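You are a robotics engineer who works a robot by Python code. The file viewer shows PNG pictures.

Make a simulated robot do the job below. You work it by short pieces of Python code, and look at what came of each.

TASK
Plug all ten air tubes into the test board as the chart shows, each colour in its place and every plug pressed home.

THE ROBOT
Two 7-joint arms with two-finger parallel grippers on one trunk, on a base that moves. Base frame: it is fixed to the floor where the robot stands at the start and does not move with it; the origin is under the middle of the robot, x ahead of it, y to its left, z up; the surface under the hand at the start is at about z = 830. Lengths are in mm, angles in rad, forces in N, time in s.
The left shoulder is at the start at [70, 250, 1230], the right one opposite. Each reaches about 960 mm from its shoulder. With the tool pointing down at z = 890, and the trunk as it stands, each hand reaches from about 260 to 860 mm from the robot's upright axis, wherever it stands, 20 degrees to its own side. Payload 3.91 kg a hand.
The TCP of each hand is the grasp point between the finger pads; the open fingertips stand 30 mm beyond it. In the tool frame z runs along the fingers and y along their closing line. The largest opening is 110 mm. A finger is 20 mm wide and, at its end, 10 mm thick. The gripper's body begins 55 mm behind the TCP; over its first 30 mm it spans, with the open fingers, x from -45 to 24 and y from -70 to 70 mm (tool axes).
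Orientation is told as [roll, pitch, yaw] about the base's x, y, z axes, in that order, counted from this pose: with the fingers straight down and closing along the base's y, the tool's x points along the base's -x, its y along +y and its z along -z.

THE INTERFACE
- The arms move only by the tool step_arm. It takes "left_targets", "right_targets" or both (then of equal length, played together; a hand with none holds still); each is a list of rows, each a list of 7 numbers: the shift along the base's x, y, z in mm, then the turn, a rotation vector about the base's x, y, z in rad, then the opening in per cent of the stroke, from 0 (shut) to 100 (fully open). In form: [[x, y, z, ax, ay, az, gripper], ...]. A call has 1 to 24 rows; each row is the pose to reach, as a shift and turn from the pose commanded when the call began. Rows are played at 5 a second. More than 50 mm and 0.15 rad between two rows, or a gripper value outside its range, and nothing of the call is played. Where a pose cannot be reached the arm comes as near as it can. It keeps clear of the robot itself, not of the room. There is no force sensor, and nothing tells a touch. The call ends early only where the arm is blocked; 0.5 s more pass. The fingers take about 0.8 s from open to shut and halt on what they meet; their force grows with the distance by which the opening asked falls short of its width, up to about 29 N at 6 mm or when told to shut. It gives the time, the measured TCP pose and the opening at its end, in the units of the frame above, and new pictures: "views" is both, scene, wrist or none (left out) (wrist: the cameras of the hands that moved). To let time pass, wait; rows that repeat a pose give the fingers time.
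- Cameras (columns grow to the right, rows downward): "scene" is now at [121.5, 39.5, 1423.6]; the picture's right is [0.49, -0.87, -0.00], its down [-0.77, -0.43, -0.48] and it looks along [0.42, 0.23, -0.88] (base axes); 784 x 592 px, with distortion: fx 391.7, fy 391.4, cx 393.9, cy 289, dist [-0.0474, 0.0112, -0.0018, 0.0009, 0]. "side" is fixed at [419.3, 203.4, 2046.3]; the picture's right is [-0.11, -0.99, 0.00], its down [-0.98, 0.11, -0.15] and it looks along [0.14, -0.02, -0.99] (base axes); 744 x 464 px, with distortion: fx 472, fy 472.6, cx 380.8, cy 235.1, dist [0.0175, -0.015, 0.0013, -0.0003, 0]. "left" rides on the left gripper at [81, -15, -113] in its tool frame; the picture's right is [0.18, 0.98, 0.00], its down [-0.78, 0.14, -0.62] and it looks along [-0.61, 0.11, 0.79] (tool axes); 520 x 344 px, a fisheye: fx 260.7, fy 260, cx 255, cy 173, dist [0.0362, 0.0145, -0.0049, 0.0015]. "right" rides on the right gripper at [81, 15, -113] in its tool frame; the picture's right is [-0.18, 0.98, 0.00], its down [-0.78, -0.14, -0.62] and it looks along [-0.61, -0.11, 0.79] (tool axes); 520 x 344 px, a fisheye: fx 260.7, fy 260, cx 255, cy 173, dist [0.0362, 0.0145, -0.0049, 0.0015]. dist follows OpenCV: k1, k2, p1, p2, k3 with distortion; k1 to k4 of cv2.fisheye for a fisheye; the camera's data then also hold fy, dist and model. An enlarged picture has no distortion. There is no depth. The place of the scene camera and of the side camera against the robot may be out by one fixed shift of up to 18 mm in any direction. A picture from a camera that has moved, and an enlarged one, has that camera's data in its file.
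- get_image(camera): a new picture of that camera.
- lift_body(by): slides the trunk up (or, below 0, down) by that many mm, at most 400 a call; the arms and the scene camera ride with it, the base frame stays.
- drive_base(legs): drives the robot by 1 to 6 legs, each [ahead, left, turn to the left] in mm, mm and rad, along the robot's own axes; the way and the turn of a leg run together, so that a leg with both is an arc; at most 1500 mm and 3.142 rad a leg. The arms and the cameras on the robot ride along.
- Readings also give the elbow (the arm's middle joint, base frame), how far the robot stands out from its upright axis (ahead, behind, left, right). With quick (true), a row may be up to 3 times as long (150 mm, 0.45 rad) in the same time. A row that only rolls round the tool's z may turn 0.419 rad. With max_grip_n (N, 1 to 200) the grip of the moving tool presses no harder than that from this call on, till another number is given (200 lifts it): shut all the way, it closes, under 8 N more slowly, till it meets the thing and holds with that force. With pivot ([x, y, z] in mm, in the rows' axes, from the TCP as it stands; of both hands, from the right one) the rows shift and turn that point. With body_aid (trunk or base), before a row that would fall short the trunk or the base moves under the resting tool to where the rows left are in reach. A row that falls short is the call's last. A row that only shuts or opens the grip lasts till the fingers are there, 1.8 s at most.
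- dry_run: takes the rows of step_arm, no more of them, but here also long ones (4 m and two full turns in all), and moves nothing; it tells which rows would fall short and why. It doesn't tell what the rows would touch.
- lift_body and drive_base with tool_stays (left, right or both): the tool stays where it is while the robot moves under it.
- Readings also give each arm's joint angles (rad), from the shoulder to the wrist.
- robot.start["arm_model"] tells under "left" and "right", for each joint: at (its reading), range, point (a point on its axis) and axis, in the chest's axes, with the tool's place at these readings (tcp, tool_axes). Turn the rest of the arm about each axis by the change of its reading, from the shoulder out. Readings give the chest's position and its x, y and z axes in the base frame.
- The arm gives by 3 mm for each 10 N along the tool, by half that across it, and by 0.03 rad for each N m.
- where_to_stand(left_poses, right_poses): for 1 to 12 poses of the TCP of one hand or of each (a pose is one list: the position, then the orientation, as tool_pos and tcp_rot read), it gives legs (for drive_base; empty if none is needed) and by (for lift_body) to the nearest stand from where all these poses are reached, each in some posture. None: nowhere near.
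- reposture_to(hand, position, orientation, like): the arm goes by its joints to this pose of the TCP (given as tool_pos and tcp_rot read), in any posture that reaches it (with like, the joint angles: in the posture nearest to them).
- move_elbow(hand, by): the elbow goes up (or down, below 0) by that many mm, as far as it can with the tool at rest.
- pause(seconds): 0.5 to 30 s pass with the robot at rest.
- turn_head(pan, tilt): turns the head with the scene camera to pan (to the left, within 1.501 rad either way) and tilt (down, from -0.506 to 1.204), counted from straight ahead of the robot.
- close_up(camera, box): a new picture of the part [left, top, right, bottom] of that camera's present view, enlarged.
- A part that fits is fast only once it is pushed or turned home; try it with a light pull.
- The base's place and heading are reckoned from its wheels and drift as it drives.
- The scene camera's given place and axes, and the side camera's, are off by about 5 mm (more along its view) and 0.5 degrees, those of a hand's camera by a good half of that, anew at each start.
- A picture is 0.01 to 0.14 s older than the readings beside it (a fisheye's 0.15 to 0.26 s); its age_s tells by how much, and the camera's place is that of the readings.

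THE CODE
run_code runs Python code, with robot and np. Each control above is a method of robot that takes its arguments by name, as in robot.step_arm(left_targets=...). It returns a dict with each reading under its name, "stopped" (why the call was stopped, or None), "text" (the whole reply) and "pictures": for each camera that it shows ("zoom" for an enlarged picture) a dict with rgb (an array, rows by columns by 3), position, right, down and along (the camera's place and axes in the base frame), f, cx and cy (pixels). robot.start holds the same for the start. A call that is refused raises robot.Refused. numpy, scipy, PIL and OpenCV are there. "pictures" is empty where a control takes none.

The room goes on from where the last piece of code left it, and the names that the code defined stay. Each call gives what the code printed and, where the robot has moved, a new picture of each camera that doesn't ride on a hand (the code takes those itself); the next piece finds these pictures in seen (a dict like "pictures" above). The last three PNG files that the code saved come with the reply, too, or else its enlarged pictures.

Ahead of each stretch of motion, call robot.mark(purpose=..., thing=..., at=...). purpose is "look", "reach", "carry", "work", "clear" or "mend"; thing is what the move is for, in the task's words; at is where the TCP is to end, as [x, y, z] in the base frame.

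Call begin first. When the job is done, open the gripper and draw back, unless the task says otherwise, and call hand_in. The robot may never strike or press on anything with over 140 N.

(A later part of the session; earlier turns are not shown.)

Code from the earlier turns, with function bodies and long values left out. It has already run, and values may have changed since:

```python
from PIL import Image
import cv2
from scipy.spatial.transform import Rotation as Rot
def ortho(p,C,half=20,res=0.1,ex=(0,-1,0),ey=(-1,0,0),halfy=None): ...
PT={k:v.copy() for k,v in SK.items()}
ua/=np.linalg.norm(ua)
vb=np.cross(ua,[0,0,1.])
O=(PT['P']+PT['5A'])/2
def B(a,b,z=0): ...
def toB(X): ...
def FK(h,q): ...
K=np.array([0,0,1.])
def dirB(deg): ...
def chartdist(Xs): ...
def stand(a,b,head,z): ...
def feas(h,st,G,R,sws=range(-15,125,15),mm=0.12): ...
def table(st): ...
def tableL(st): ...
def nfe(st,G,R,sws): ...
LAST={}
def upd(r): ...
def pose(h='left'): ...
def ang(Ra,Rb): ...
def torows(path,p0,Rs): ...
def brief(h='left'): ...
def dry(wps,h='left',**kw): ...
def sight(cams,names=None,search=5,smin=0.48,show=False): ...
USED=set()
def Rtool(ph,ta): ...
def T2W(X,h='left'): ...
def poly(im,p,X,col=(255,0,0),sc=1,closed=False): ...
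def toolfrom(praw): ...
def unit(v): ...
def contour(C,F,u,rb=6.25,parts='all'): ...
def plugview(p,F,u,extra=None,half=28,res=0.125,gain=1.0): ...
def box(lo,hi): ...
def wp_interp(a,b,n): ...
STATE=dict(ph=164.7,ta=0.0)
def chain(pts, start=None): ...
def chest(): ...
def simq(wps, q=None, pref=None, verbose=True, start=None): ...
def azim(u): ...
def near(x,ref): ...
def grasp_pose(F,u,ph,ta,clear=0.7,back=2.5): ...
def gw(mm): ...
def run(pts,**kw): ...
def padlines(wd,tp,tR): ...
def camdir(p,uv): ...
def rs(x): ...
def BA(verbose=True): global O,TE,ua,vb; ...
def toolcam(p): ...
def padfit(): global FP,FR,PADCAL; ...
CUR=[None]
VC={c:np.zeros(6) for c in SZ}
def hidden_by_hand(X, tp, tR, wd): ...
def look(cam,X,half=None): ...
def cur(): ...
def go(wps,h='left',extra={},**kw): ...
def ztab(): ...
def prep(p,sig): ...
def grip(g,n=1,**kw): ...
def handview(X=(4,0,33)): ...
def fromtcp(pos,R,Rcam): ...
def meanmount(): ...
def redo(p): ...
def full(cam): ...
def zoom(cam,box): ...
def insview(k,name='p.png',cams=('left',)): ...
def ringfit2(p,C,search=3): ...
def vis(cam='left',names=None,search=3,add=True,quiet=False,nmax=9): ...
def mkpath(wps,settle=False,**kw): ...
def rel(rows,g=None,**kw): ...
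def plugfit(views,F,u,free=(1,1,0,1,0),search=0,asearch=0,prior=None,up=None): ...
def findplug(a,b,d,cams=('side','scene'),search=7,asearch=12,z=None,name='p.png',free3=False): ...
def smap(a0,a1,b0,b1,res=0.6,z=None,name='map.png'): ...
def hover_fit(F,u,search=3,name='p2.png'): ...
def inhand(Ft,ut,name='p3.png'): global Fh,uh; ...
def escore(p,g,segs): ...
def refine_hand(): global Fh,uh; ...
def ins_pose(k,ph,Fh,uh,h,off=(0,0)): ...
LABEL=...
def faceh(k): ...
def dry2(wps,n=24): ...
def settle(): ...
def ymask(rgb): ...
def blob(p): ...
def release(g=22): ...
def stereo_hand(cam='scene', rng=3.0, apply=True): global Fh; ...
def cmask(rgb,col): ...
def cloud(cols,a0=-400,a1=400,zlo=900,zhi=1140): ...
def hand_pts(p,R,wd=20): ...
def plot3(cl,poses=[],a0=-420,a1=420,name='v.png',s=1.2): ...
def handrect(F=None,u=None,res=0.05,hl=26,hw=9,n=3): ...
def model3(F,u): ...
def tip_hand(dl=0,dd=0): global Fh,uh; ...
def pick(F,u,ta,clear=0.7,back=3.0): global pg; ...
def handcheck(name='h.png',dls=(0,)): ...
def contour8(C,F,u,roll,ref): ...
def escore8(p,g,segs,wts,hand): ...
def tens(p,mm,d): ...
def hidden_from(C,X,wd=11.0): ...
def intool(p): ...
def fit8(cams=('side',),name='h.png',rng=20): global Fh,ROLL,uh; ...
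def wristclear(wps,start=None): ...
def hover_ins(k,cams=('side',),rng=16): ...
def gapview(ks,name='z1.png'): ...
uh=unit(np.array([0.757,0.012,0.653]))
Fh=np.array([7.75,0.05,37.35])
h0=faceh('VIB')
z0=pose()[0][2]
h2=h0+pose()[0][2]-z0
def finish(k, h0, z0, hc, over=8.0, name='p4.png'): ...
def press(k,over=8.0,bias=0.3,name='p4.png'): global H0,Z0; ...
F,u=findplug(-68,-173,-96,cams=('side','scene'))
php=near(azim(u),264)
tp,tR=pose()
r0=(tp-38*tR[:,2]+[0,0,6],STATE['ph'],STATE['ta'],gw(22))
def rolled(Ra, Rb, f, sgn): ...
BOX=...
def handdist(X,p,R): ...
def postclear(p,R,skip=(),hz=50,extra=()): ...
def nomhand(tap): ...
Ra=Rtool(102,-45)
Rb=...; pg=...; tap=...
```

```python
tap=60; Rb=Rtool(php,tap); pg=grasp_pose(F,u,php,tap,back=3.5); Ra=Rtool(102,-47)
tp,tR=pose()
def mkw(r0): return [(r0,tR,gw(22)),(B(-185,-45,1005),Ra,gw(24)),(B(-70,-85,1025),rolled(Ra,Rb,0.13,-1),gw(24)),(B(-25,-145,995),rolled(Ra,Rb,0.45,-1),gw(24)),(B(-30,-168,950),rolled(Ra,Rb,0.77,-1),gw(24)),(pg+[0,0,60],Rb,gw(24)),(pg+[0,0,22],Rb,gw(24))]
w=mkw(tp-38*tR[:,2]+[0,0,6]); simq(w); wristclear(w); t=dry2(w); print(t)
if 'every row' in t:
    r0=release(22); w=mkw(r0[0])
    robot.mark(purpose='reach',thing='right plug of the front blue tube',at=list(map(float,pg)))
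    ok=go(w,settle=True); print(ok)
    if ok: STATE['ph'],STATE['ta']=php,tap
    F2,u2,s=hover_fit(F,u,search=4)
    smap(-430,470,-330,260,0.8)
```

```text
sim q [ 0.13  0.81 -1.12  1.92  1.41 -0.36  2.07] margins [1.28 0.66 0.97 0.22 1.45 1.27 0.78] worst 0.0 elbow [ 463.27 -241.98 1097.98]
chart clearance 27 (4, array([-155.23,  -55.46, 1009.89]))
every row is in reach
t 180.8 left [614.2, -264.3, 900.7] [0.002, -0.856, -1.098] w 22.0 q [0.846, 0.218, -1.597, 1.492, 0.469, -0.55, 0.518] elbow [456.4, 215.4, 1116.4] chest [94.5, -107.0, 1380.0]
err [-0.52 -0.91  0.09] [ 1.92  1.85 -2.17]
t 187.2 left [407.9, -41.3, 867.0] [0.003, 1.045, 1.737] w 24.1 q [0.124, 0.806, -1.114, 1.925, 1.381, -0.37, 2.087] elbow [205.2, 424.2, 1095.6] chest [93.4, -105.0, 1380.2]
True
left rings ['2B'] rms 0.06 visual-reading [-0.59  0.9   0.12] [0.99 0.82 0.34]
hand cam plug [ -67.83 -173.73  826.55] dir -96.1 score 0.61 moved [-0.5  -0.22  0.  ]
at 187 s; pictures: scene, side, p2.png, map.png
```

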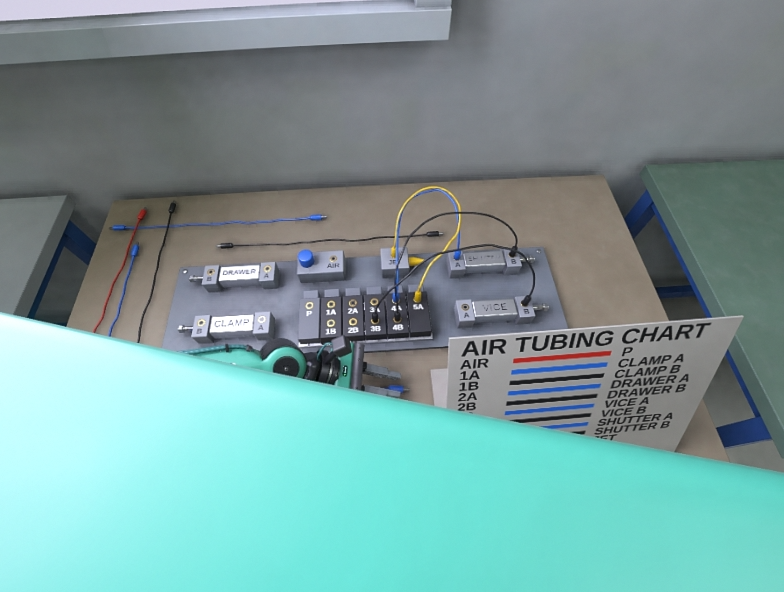

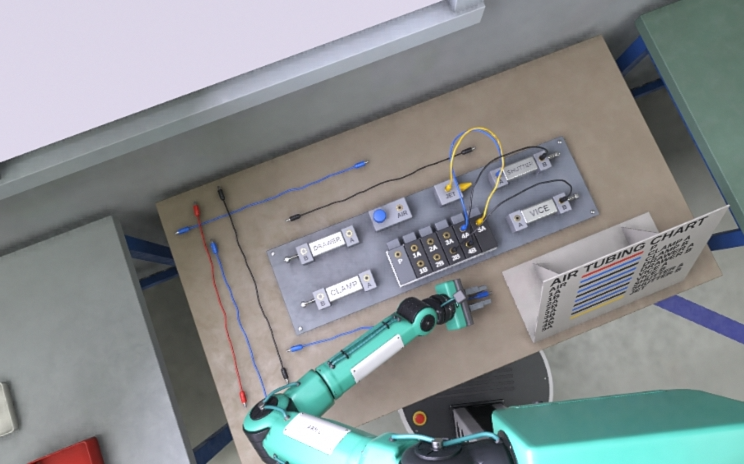

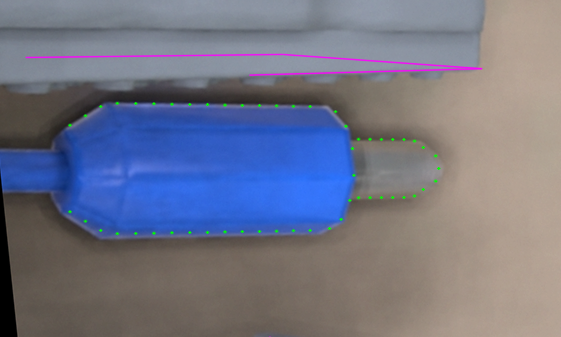

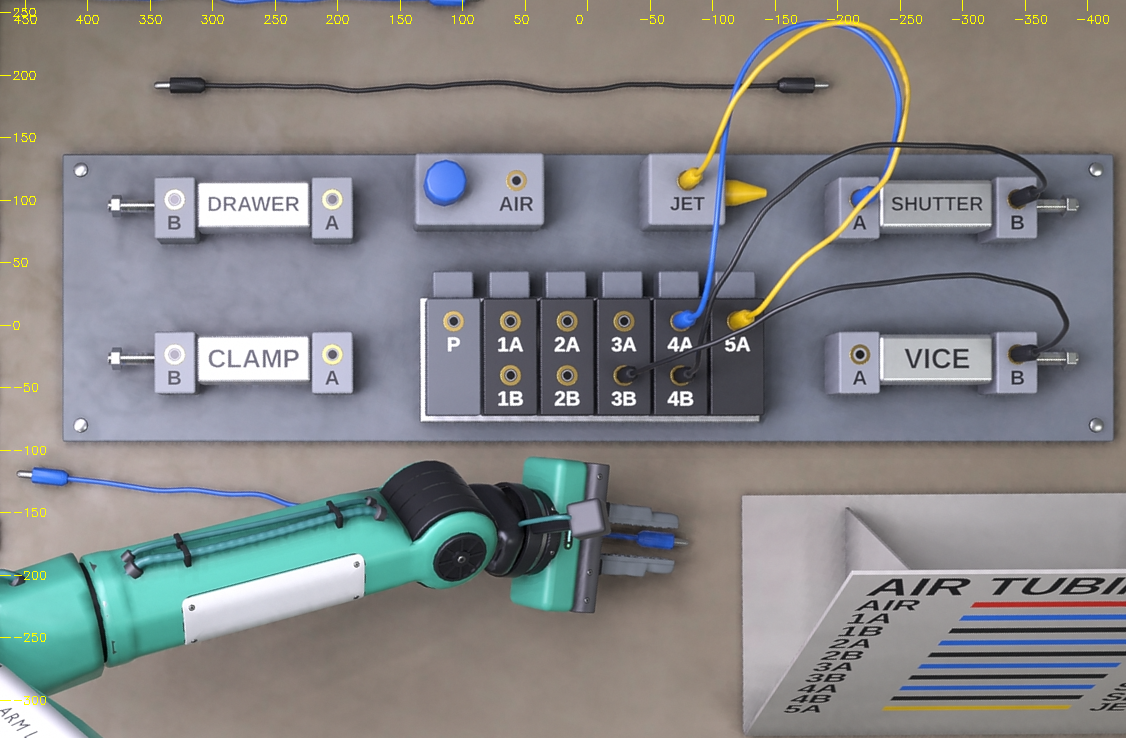

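```python
def armclear(wps,start=None,q=None):
    # forearm and upper arm against the chart, by the simulated posture
    C,Rc=chest(); p0,Rs=pose() if start is None else start; q=LAST['left_joint angles'] if q is None else q; best=(1e9,)
    for w_ in wps:
        q,_,_=simq([w_],q=q,start=(p0,Rs),verbose=False); p0,Rs=w_[0],w_[1]; P=FK('left',q)[2]; e,wr=C+Rc@P[3],C+Rc@P[5]
        X=e+np.linspace(0,1,15)[:,None]*(wr-e); d=chartdist(X)-55
        if d.min()<best[0]: best=(d.min(),toB(X[d.argmin()]))
    print('forearm-chart %.0f'%best[0],best[1])
ok=pick(F2,u2,60,back=3.5); print(ok)
if ok:
    php=STATE['ph']; phi=234; hv,tah=ins_pose('VIA',phi,Fh,uh,17)
    pl=[(pg+[0,0,45],php,55,0),(B(-65,-110,965),php-6,28,0),(B(-150,-62,975),phi+8,-6,0),(hv+[0,0,38],phi,tah,0),(hv,phi,tah,0)]
    w=chain(pl); simq(w); wristclear(w); armclear(w); t=dry2(w); print(t)
```

```text
err [0.8  0.38 0.19] [2.09 0.85 2.76]
t 188.3 left [408.9, -40.2, 845.1] [0.001, 1.045, 1.735] w 24.1 q [0.12, 0.782, -1.124, 1.864, 1.471, -0.356, 1.972] elbow [203.6, 416.2, 1089.0] chest [93.5, -105.0, 1380.2]
t 189.0 left [409.1, -40.2, 845.0] [0.004, 1.046, 1.737] w 11.3 q [0.12, 0.782, -1.124, 1.862, 1.47, -0.358, 1.976] elbow [205.2, 414.7, 1084.7] chest [93.5, -105.0, 1380.2]
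in hand [ 2.41  0.   40.38] shift 1.46 score 0.43 corner behind face 5.2
True
sim q [ 1.02 -0.1  -1.71  1.27  0.83 -1.82  2.67] margins [1.3  0.3  0.86 0.39 1.57 0.1  0.28] worst 0.0 elbow [  61.64  -52.94 1173.25]
chart clearance 23 (0, array([-218.82,  -36.62,  919.65]))
forearm-chart 30 [-295.83  -92.48 1084.09]
every row is in reach
at 189 s; pictures: scene, side, p3.png
```

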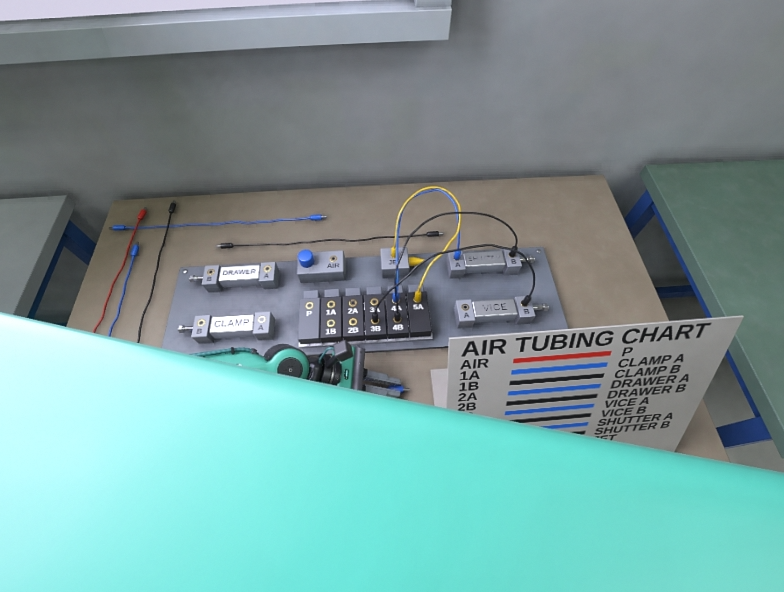

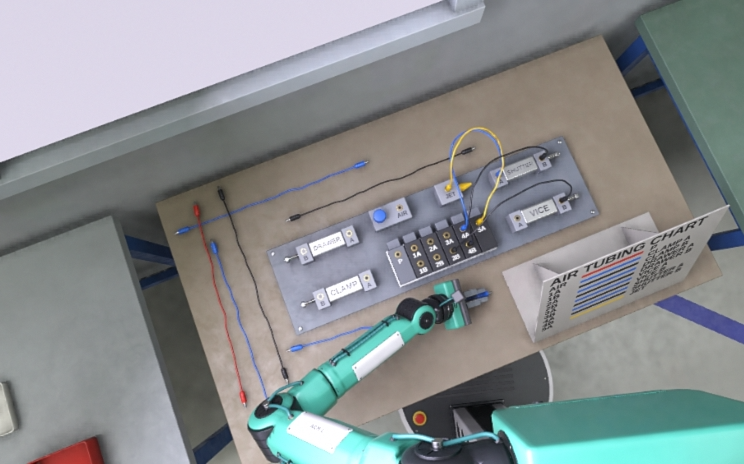

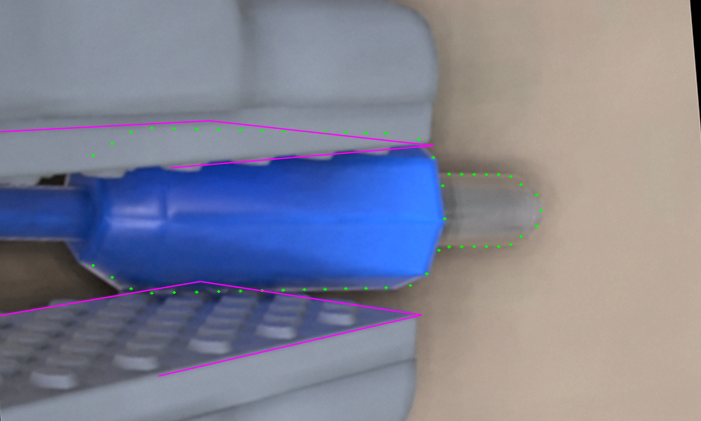

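```python
robot.mark(purpose='carry',thing='blue plug to VICE A',at=list(map(float,hv)))
print(run(pl,vmax=30)); settle(); print(Fh,uh); hover_ins('VIA',cams=('side','scene'))
smap(-430,470,-330,260,0.8)
```

```text
err [-0.05  0.77 -1.75] [ 3.31 -0.34 -4.49]
t 192.7 left [585.6, -183.4, 917.9] [0.001, -0.528, 1.204] w 11.3 q [0.911, -0.094, -1.562, 1.285, 0.648, -1.913, 2.587] elbow [476.2, 91.2, 1136.4] chest [94.4, -106.5, 1379.0]
True
[ 2.41  0.   40.38] [0.5  0.   0.87]
left rings ['VIA'] rms 0.07 visual-reading [-0.68 -0.66 -0.5 ] [-0.73 -0.96  0.88]
cands [(np.float64(0.583), np.float64(0.2), np.float64(-1.6)), (np.float64(0.583), np.float64(0.1), np.float64(-1.7)), (np.float64(0.583), np.float64(0.2), np.float64(-1.6)), (np.float64(0.58), np.float64(0.0), np.float64(-2.1)), (np.float64(0.57), np.float64(-0.1), np.float64(-2.5))]
side depth best 0.75 score 0.41 [0.35 0.35 0.36 0.38 0.41 0.41 0.4  0.38 0.38]
scene depth best -0.25 score 0.43 [0.35 0.36 0.39 0.41 0.42 0.38 0.34 0.33 0.33]
along 0.16 pitch -1.6 roll 3 lat -0.11 yaw -0.1 depth 0.00 corner behind face 5.0
tip-socket (a,b,z) [-0.09 -0.69  2.66] face h 14.95 tilt [ -6.89 -23.6 ]
at 193 s; pictures: scene, side, h.png, p.png, map.png
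```

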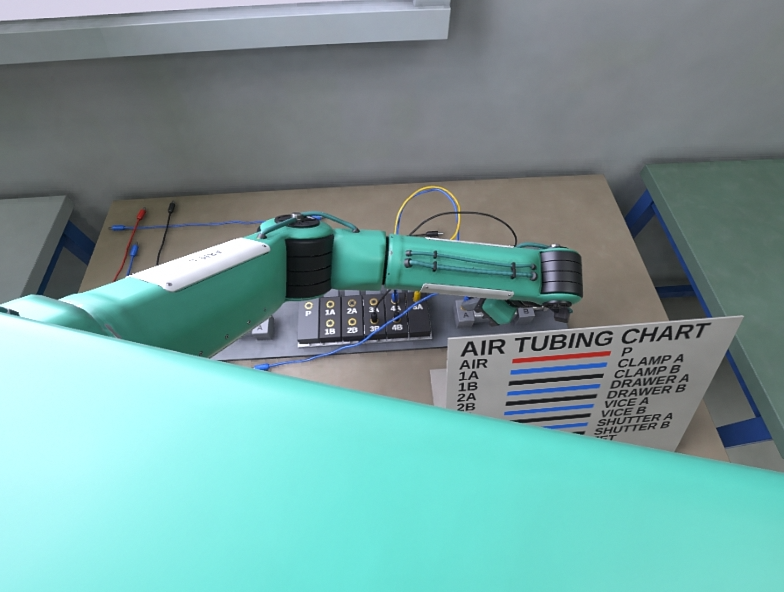

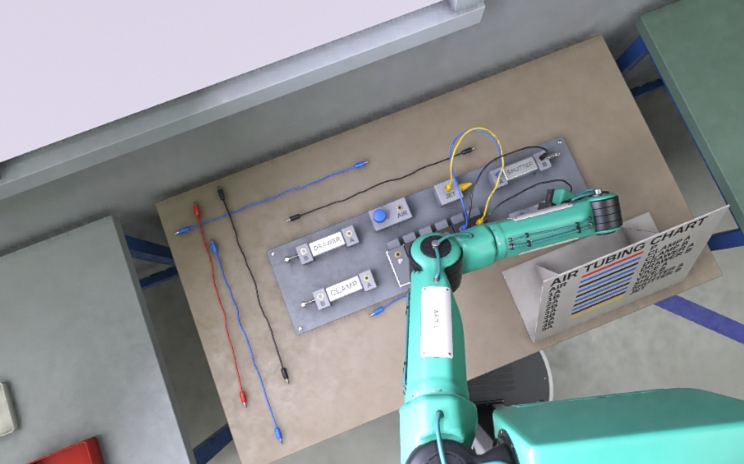

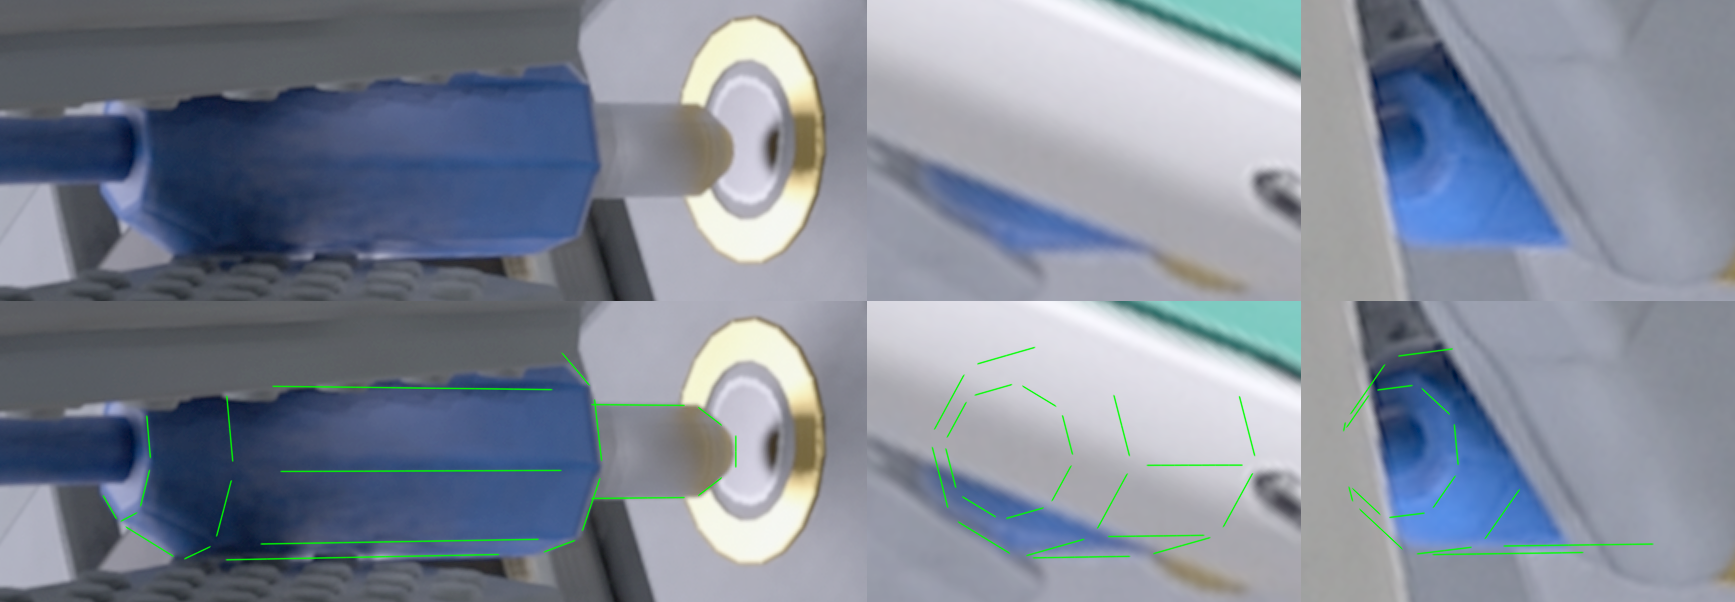

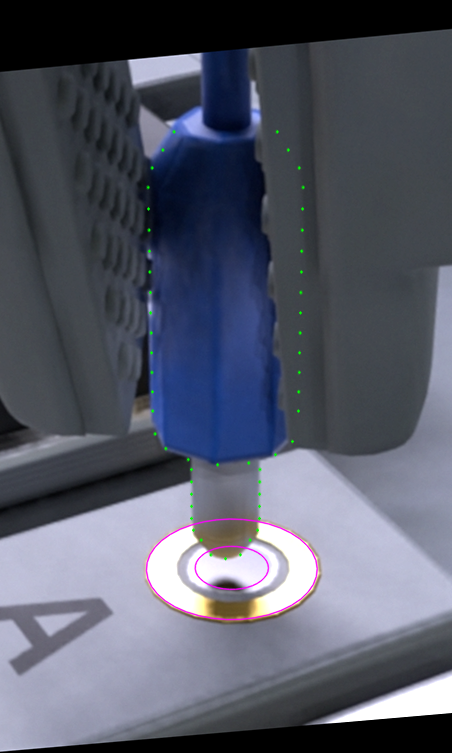

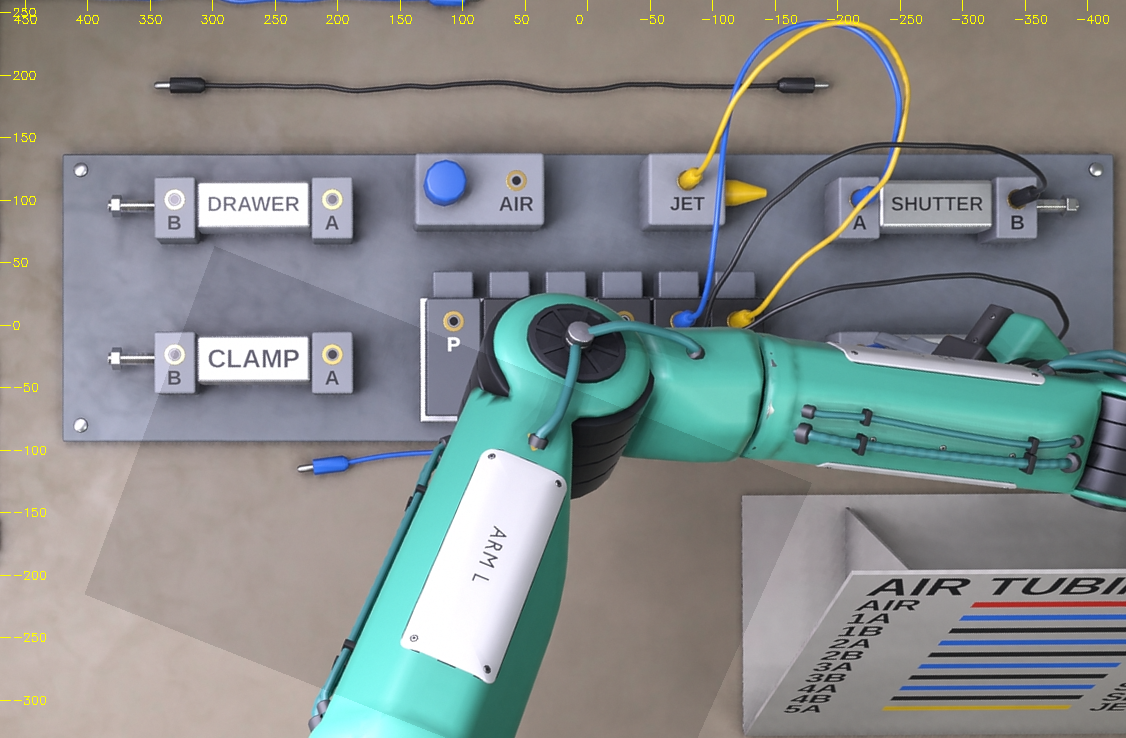

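```python
print(press('VIA',over=8.5))
```

```text
t 194.0 left [585.0, -184.0, 911.6] [-0.002, -0.531, 1.207] w 11.4 q [0.904, -0.096, -1.567, 1.271, 0.637, -1.899, 2.585] elbow [473.7, 86.6, 1135.5] chest [94.1, -106.5, 1379.1]
lead-in face height 8.36
t 195.0 left [586.1, -184.3, 903.4] [-0.002, -0.542, 1.207] w 11.3 q [0.894, -0.108, -1.576, 1.234, 0.623, -1.885, 2.576] elbow [469.4, 83.6, 1130.9] chest [93.6, -107.6, 1379.6]
face height by reading 0.16
t 196.0 left [584.9, -182.8, 902.8] [-0.003, -0.521, 1.206] w 11.3 q [0.902, -0.094, -1.58, 1.262, 0.644, -1.876, 2.59] elbow [473.4, 89.2, 1134.9] chest [95.9, -107.3, 1379.3]
rise under pull -0.60
left rings [] rms 0.00 visual-reading [-0.13 -0.24  0.34] [ 0.48 -2.03  0.18]
tip-socket (a,b,z) [  0.33  -0.73 -12.  ] face h 0.29 tilt [ -5.11 -30.16]
True
at 196 s; pictures: scene, side, p4.png
```

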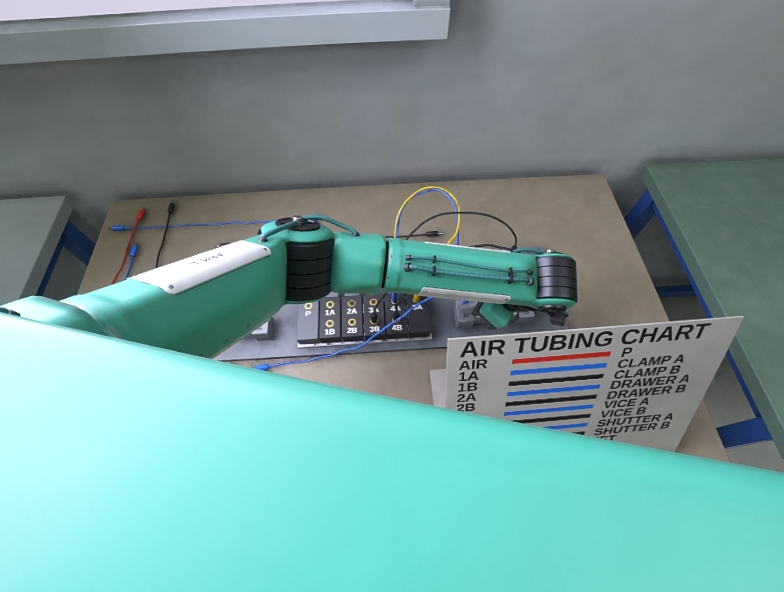

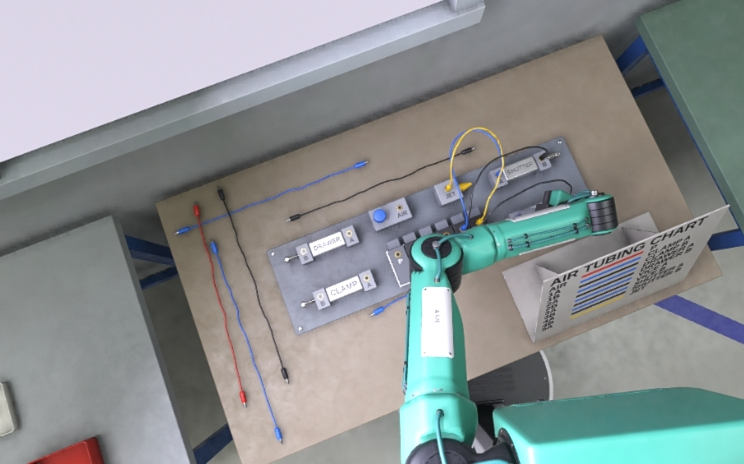

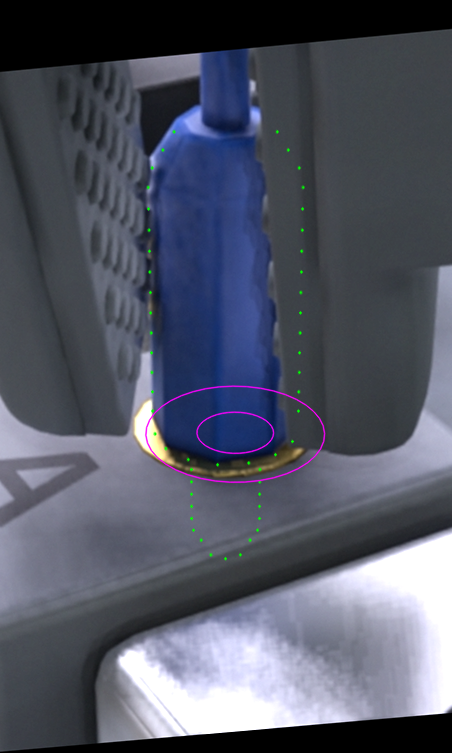

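```python
F,u=findplug(218,-113,100,cams=('side',))
def grid(a0,a1,b0,b1,z,st=4): return np.array([B(a,b,z) for a in np.linspace(a0,a1,int((a1-a0)/st)+2) for b in np.linspace(b0,b1,int((b1-b0)/st)+2)])
BLK={'valve':grid(-132,132,-75,42,865),'clamp':grid(178,336,-54,-4,867),'clrod':grid(336,378,-34,-18,858),'drawer':grid(178,336,66,116,867),'drrod':grid(336,378,86,102,858),'air':grid(36,134,74,134,870),'jet':grid(-100,-44,74,134,870)}
BOX=[((-24,24),(-66,66),(-115,-55)),((-45,-24),(-18,18),(-110,-62)),((-10,10),(-22,22),(-20,30)),((-14,14),(-32,32),(-55,-20)),((62,104),(-38,4),(-140,-100)),((20,70),(-30,10),(-150,-110)),((-42,42),(-42,42),(-235,-115))]
def blockclear(p,R): return sorted([(round(float(handdist(X,p,R).min()),1),k) for k,X in BLK.items()])[:3]
F[2]=ztab()+6; php=near(azim(u),100)
for tap in (40,42,45):
    pg=grasp_pose(F,u,php,tap,back=3); R=Rtool(php,tap); print(tap,toB(pg),blockclear(pg,R),postclear(pg,R),'finger corners b',[np.round(toB(pg+R@np.array([x,y,30]))[:2],1) for x in (-10,10) for y in (-20.5,20.5)])
smap(100,300,-160,-40,0.2)
```

```text
plug [ 219.32 -114.05  826.55] above table 6.0 dir 99.0 pitch 0.0 score 0.63
40 [ 189.74 -109.36  850.66] [(6.6, 'valve'), (20.8, 'clamp'), (106.8, 'drawer')] [(83, '3B', 6), (117, '4B', 6), (121, 'knob', 0)] finger corners b [array([ 198. , -131.4]), array([204.4, -90.9]), array([ 213.1, -133.8]), array([219.6, -93.3])]
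42 [ 189.19 -109.27  850.24] [(5.2, 'valve'), (20.8, 'clamp'), (106.7, 'drawer')] [(76, '3B', 6), (108, '4B', 6), (116, '4A', 6)] finger corners b [array([ 198.5, -131.5]), array([204.9, -91. ]), array([ 213.1, -133.8]), array([219.6, -93.3])]
45 [ 188.42 -109.15  849.54] [(3.9, 'valve'), (20.8, 'clamp'), (106.6, 'drawer')] [(64, '3B', 6), (95, '4B', 6), (103, '4A', 6)] finger corners b [array([ 199.2, -131.6]), array([205.6, -91.1]), array([ 213.1, -133.8]), array([219.6, -93.3])]
at 196 s; pictures: p.png, map.png
```

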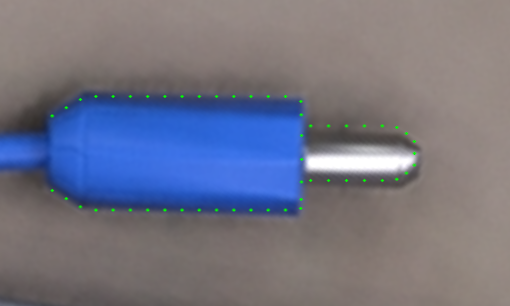

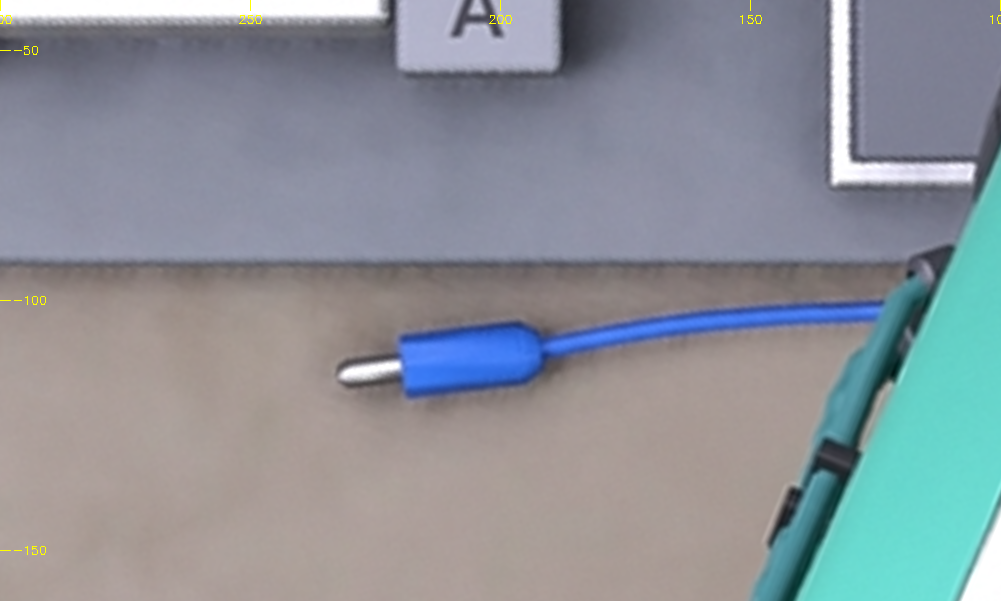

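```python
tap=42; php=97
pg=grasp_pose(F,u,php,tap,back=3)-2.8*vb
tp,tR=pose(); r0=(tp-10*ua-3*vb+[0,0,34],STATE['ph'],STATE['ta'],gw(24))
tail=[(B(-215,-38,1000),232,-22,gw(24)),(B(-90,-72,1040),222,-3,gw(24)),(B(60,-108,1020),165,20,gw(22)),(B(165,-112,960),115,38,gw(20)),(pg+[0,0,62],php,tap,gw(20)),(pg+[0,0,22],php,tap,gw(20))]
w=chain([r0]+tail); simq(w); wristclear(w); armclear(w); t=dry2(w); print(t)
if 'every row' in t:
    robot.mark(purpose='clear',thing='the plug just pressed home in VICE A',at=list(map(float,r0[0]))); grip(gw(24))
    robot.mark(purpose='reach',thing='free plug of the blue tube from VICE A',at=list(map(float,pg)))
    print(run([r0]+tail,settle=True))
    F2,u2,s=hover_fit(F,u,search=4)
    pw=look('left',F,43); tp,tR=cur()
    ed=[np.array([B(170,-92.7,ztab()+9.5),B(250,-92.7,ztab()+9.5)])]
    im=ortho(pw,F-12*u+6*vb+[0,0,3.5],35,0.08,-ua,-vb,halfy=30); Image.fromarray((np.clip(im/255.,0,1)**0.7*255).astype(np.uint8)).save('z1.png')
    smap(-430,470,-330,260,0.8)
```

```text
sim q [ 1.17  0.63 -2.21  1.92  1.14 -1.62  0.38] margins [1.68 0.3  0.35 0.35 1.38 0.09 0.33] worst 0.0 elbow [ 341.86  -10.25 1241.05]
chart clearance 20 (0, array([-225.35,  -39.45,  931.76]))
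forearm-chart 27 [-304.3   -95.84 1101.24]
every row is in reach
t 196.8 left [585.4, -184.0, 907.4] [0.002, -0.529, 1.202] w 24.4 q [0.906, -0.099, -1.58, 1.255, 0.648, -1.887, 2.585] elbow [474.3, 84.7, 1136.5] chest [94.6, -108.1, 1379.6]
err [-0.02  0.66 -0.24] [ 5.72 -0.84  7.42]
t 202.9 left [404.4, 189.8, 872.0] [0.004, 0.738, -1.172] w 20.6 q [1.042, 0.686, -2.049, 1.925, 1.056, -1.738, 0.339] elbow [436.0, 388.2, 1210.7] chest [93.6, -104.7, 1379.7]
True
left rings ['CLA', 'CLB', 'DRA', 'DRB'] rms 0.59 visual-reading [ 1.02  0.42 -0.82] [ 1.02  0.79 -2.3 ]
hand cam plug [ 219.09 -113.41  826.55] dir 96.0 score 0.63 moved [ 0.68 -0.05  0.  ]
at 203 s; pictures: scene, side, p2.png, z1.png, map.png
```

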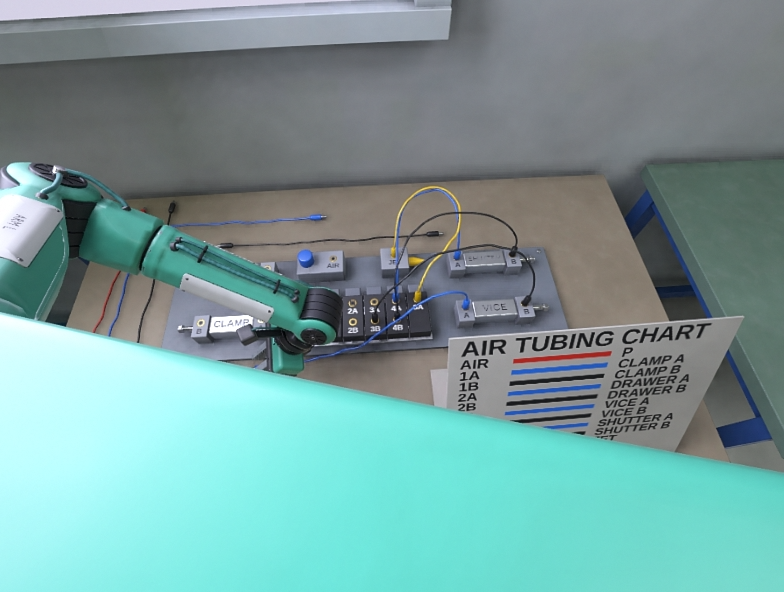

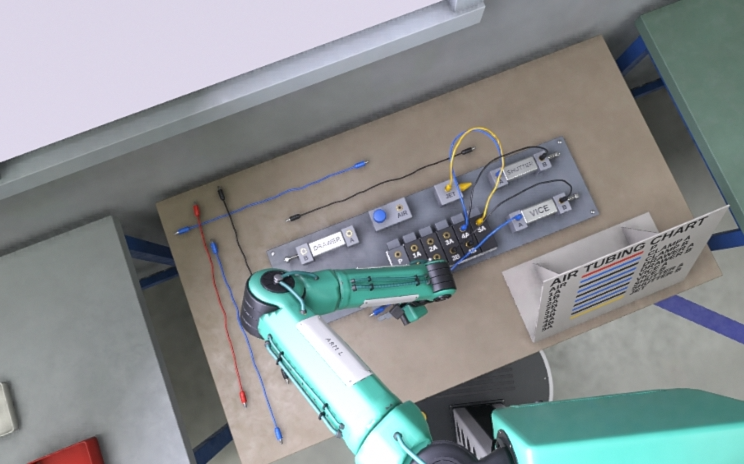

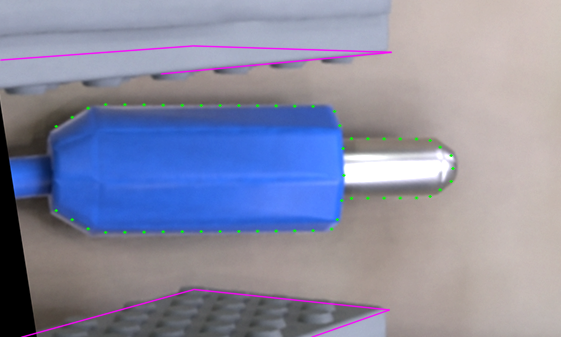

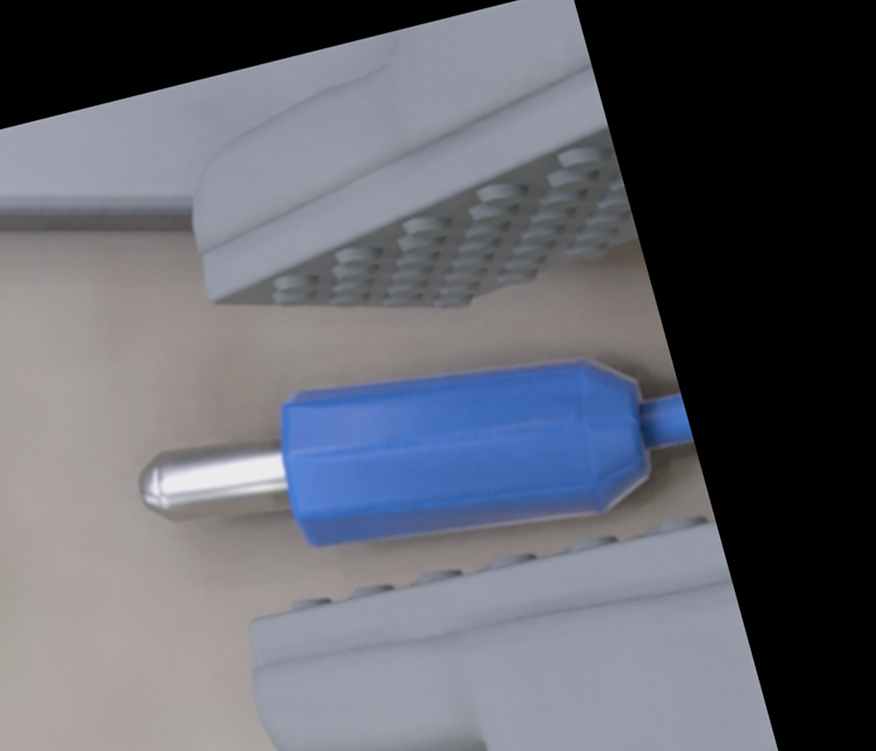

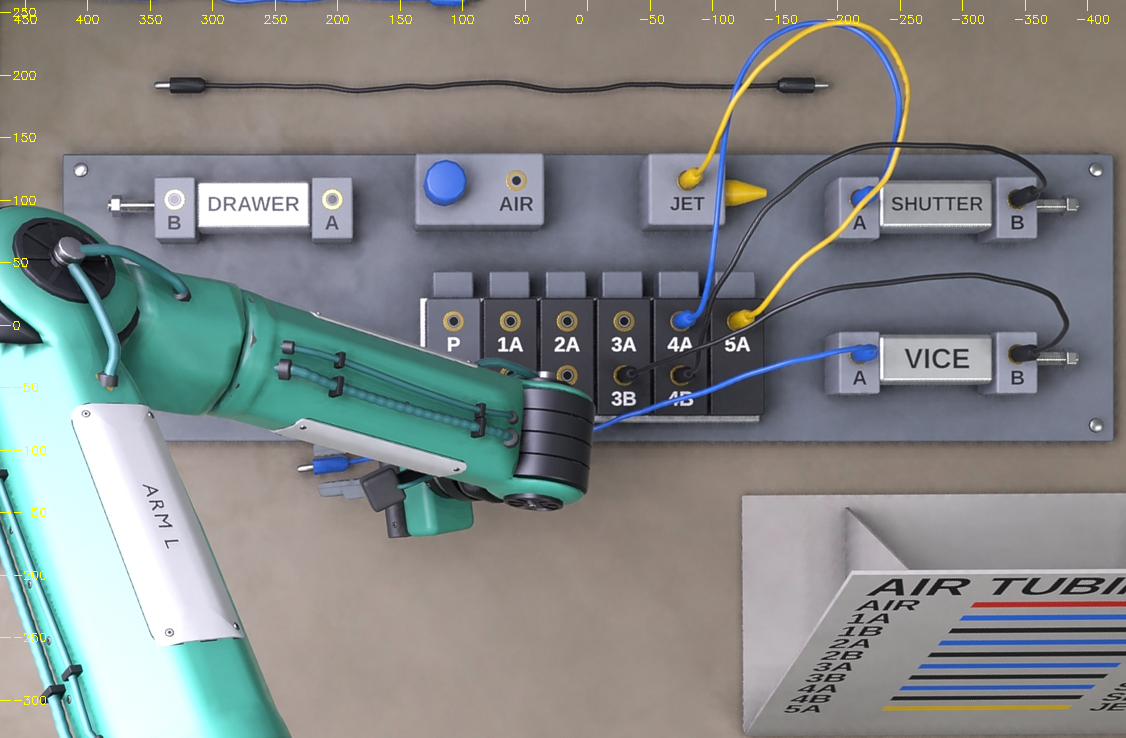

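```python
ok=pick(F2-2.4*vb,u2,42); print(ok)
if ok:
    php=STATE['ph']; phi=98; hv,tah=ins_pose('3A',phi,Fh,uh,17); print(postclear(hv-[0,0,17],Rtool(phi,tah)),blockclear(hv-[0,0,17],Rtool(phi,tah)))
    pl=[(pg+[0,0,45],php,38,0),(B(150,-70,975),php,2,0),(B(75,-5,1010),phi,-38,0),(hv+[0,0,45]+8*ua+3*vb,phi,tah,0),(hv,phi,tah,0)]
    w=chain(pl); simq(w); wristclear(w); t=dry2(w); print(t)
    if 'every row' in t:
        robot.mark(purpose='carry',thing='blue plug to 3A',at=list(map(float,hv)))
        print(run(pl,vmax=33)); settle(); print(Fh,uh); hover_ins('3A',cams=('side','scene'))
        smap(-430,470,-330,260,0.8)
```

```text
err [-0.   -0.1   0.26] [-0.04 -0.01 -4.07]
t 204.2 left [405.0, 188.9, 850.5] [0.0, 0.733, -1.203] w 20.0 q [1.014, 0.661, -2.059, 1.874, 1.025, -1.707, 0.312] elbow [435.3, 378.1, 1197.8] chest [93.1, -105.1, 1379.8]
t 204.7 left [403.6, 189.9, 849.0] [-0.001, 0.738, -1.204] w 11.6 q [1.014, 0.66, -2.059, 1.871, 1.026, -1.709, 0.311] elbow [434.4, 378.9, 1199.2] chest [93.4, -104.8, 1379.7]
in hand [ 7.49  0.   36.74] shift 1.10 score 0.44 corner behind face 2.7
True
[(13, '3B', 2), (30, '4A', 2), (34, '4B', 2)] [(2.2, 'valve'), (37.0, 'clamp'), (48.3, 'air')]
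sim q [ 0.94  0.93 -1.76  1.88  0.94 -0.24 -0.01] margins [1.7  1.09 0.48 0.27 1.69 0.31 2.68] worst 0.0 elbow [ 452.68  -83.57 1227.41]
chart clearance 154 (0, array([ 188.24, -112.02,  891.48]))
every row is in reach
err [ 2.5  -0.08  1.  ] [-7.28 -3.85 -2.6 ]
t 208.6 left [562.9, 35.6, 912.8] [0.001, -0.841, -1.168] w 11.9 q [0.888, 0.935, -1.696, 1.897, 0.949, -0.265, -0.047] elbow [356.0, 454.5, 1216.5] chest [93.9, -104.9, 1378.8]
True
[ 7.49  0.   36.74] [0.74 0.   0.67]
left rings ['2B', '2A', 'AIR', '3A'] rms 0.39 visual-reading [-0.86  0.07 -0.94] [-1.43  0.74  0.01]
cands [(np.float64(0.585), np.float64(0.2), np.float64(-1.8)), (np.float64(0.582), np.float64(0.1), np.float64(-1.9)), (np.float64(0.581), np.float64(0.1), np.float64(-1.5)), (np.float64(0.569), np.float64(0.1), np.float64(-2.5)), (np.float64(0.564), np.float64(0.1), np.float64(-1.8))]
side depth best 1.75 score 0.53 [0.46 0.47 0.46 0.47 0.46 0.49 0.52 0.52 0.49]
scene depth best 2.25 score 0.51 [0.37 0.37 0.38 0.39 0.42 0.46 0.5  0.51 0.46]
along 0.15 pitch -1.8 roll 3 lat -0.47 yaw -0.0 depth 1.75 corner behind face 2.9
tip-socket (a,b,z) [-1.42  1.26  4.44] face h 16.74 tilt [-12.06  22.87]
at 209 s; pictures: scene, side, h.png, p.png, map.png
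```

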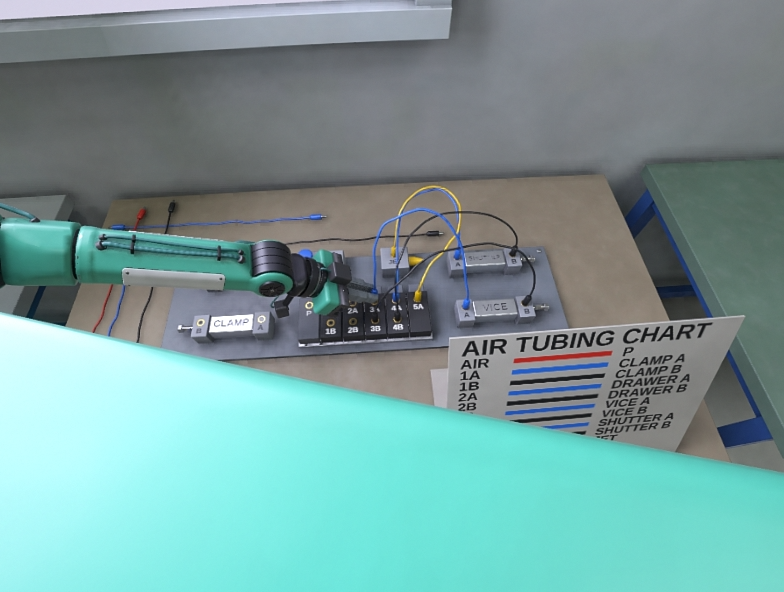

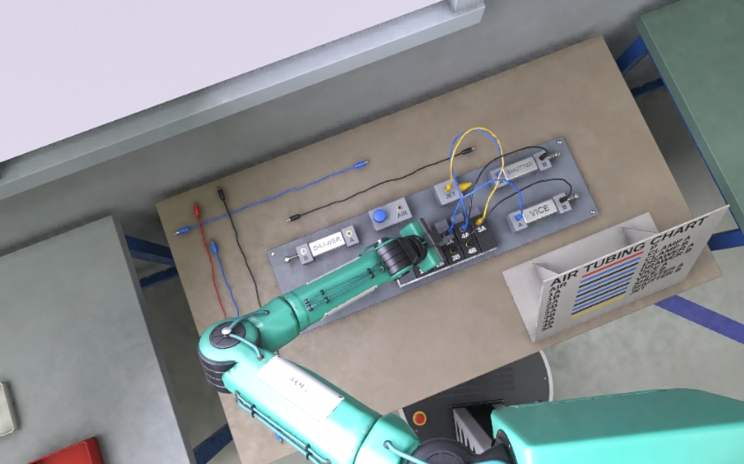

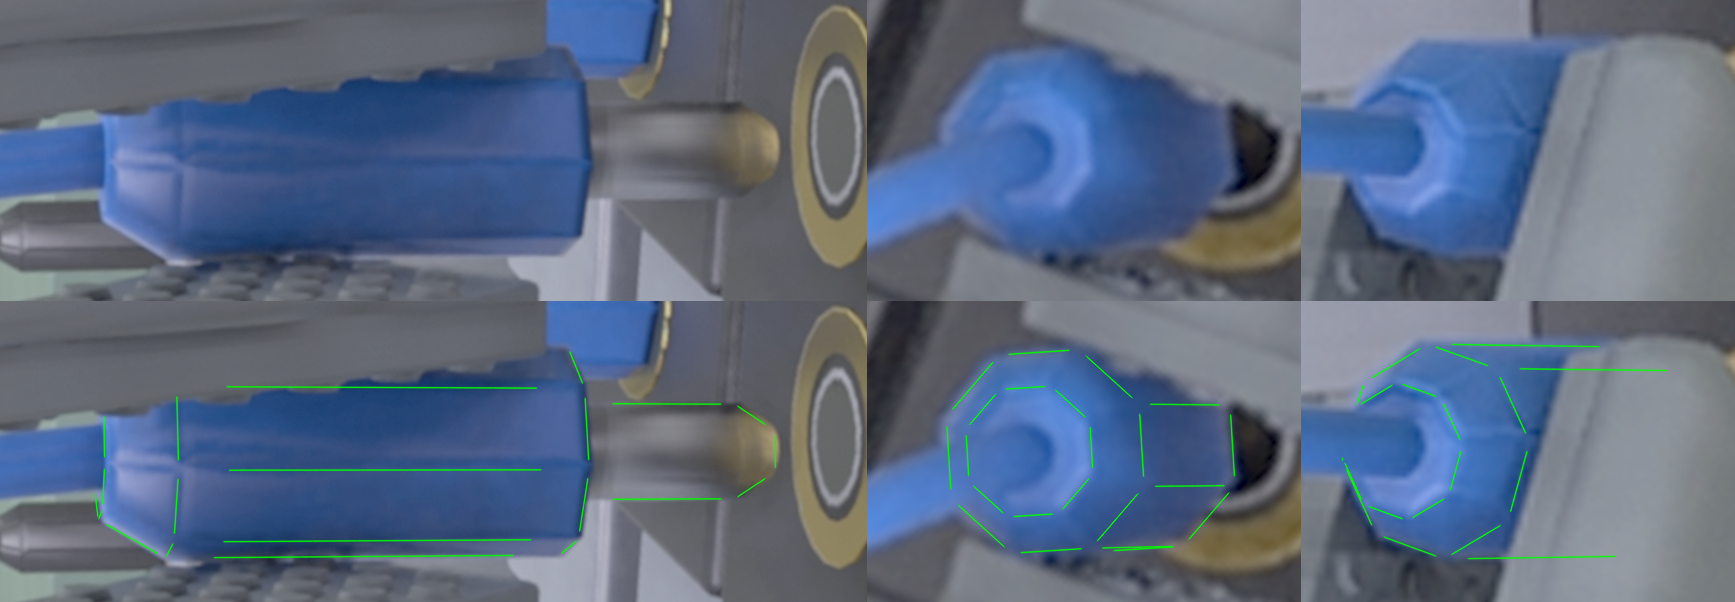

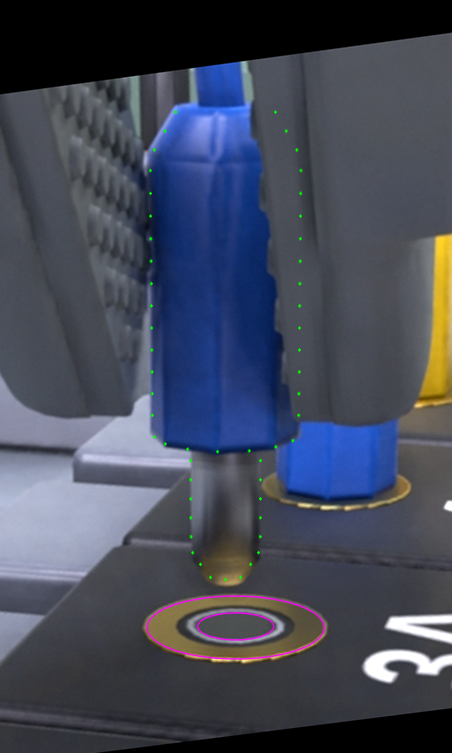

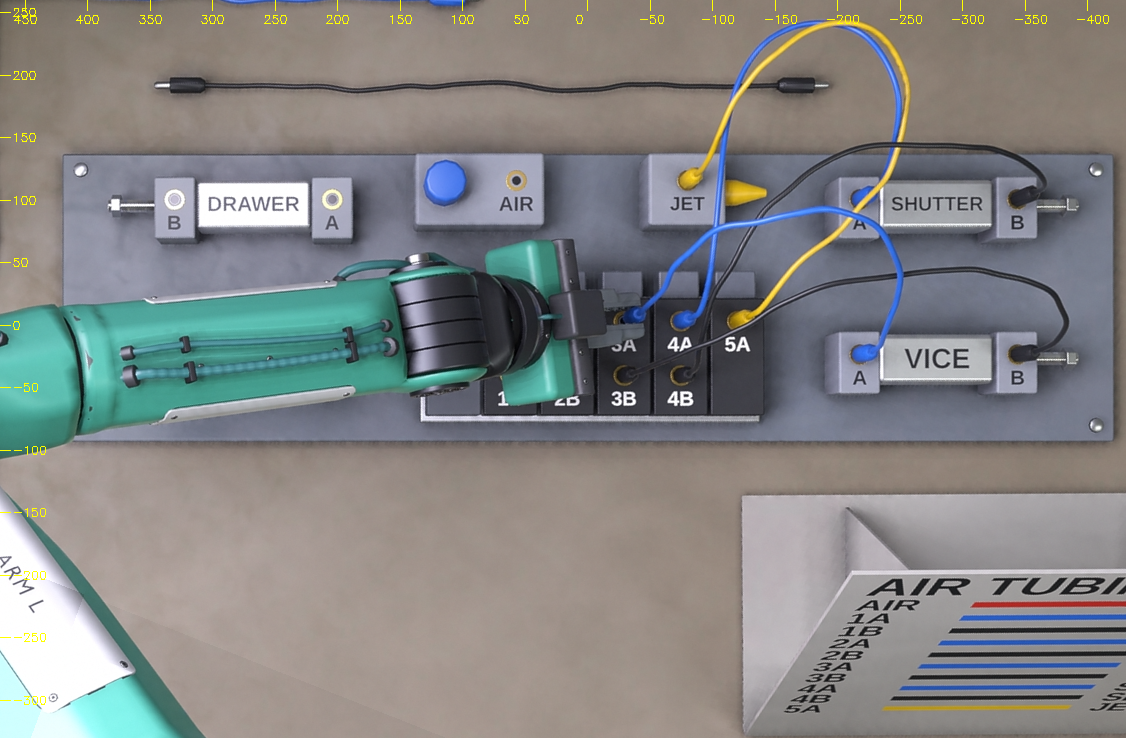

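```python
def xcheck(k,name='z2.png'):
    tp,tR=cur(); Fw=tp+tR@Fh; uw=tR@uh; t=np.linspace(0,2*np.pi,60)[:,None]; ims=[]
    for cam in ('side','scene'):
        p=look(cam,Fw); wv=unit(Fw-p['position']); e1=unit(-ua+wv*(ua@wv)); e2=np.cross(wv,e1); hl=26; rs_=0.075
        im=ortho(p,Fw,hl,rs_,e1,e2,halfy=hl); im=(np.clip(im/255.,0,1)**0.7*255).astype(np.uint8).copy()
        def dr(X,col):
            d=X-p['position']; Yq=p['position']+d*((Fw-p['position'])@wv/(d@wv))[:,None]-Fw; q=np.stack([(Yq@e1+hl)/rs_,(Yq@e2+hl)/rs_],1)
            for x in q: cv2.circle(im,(int(round(x[0])),int(round(x[1]))),1,col,-1)
        c=np.cos(t)*ua+np.sin(t)*vb
        for r in (3.3,7.7): dr(PT[k]+r*c,(255,0,255))
        for s_,r in ((0,6.3),(-28,3.6),(10,3)): dr(Fw+s_*uw+r*c[::2],(0,255,0))
        ims.append(im)
    Image.fromarray(np.hstack(ims)).save(name)
xcheck('3A')
```

```text
at 209 s; pictures: z2.png
```

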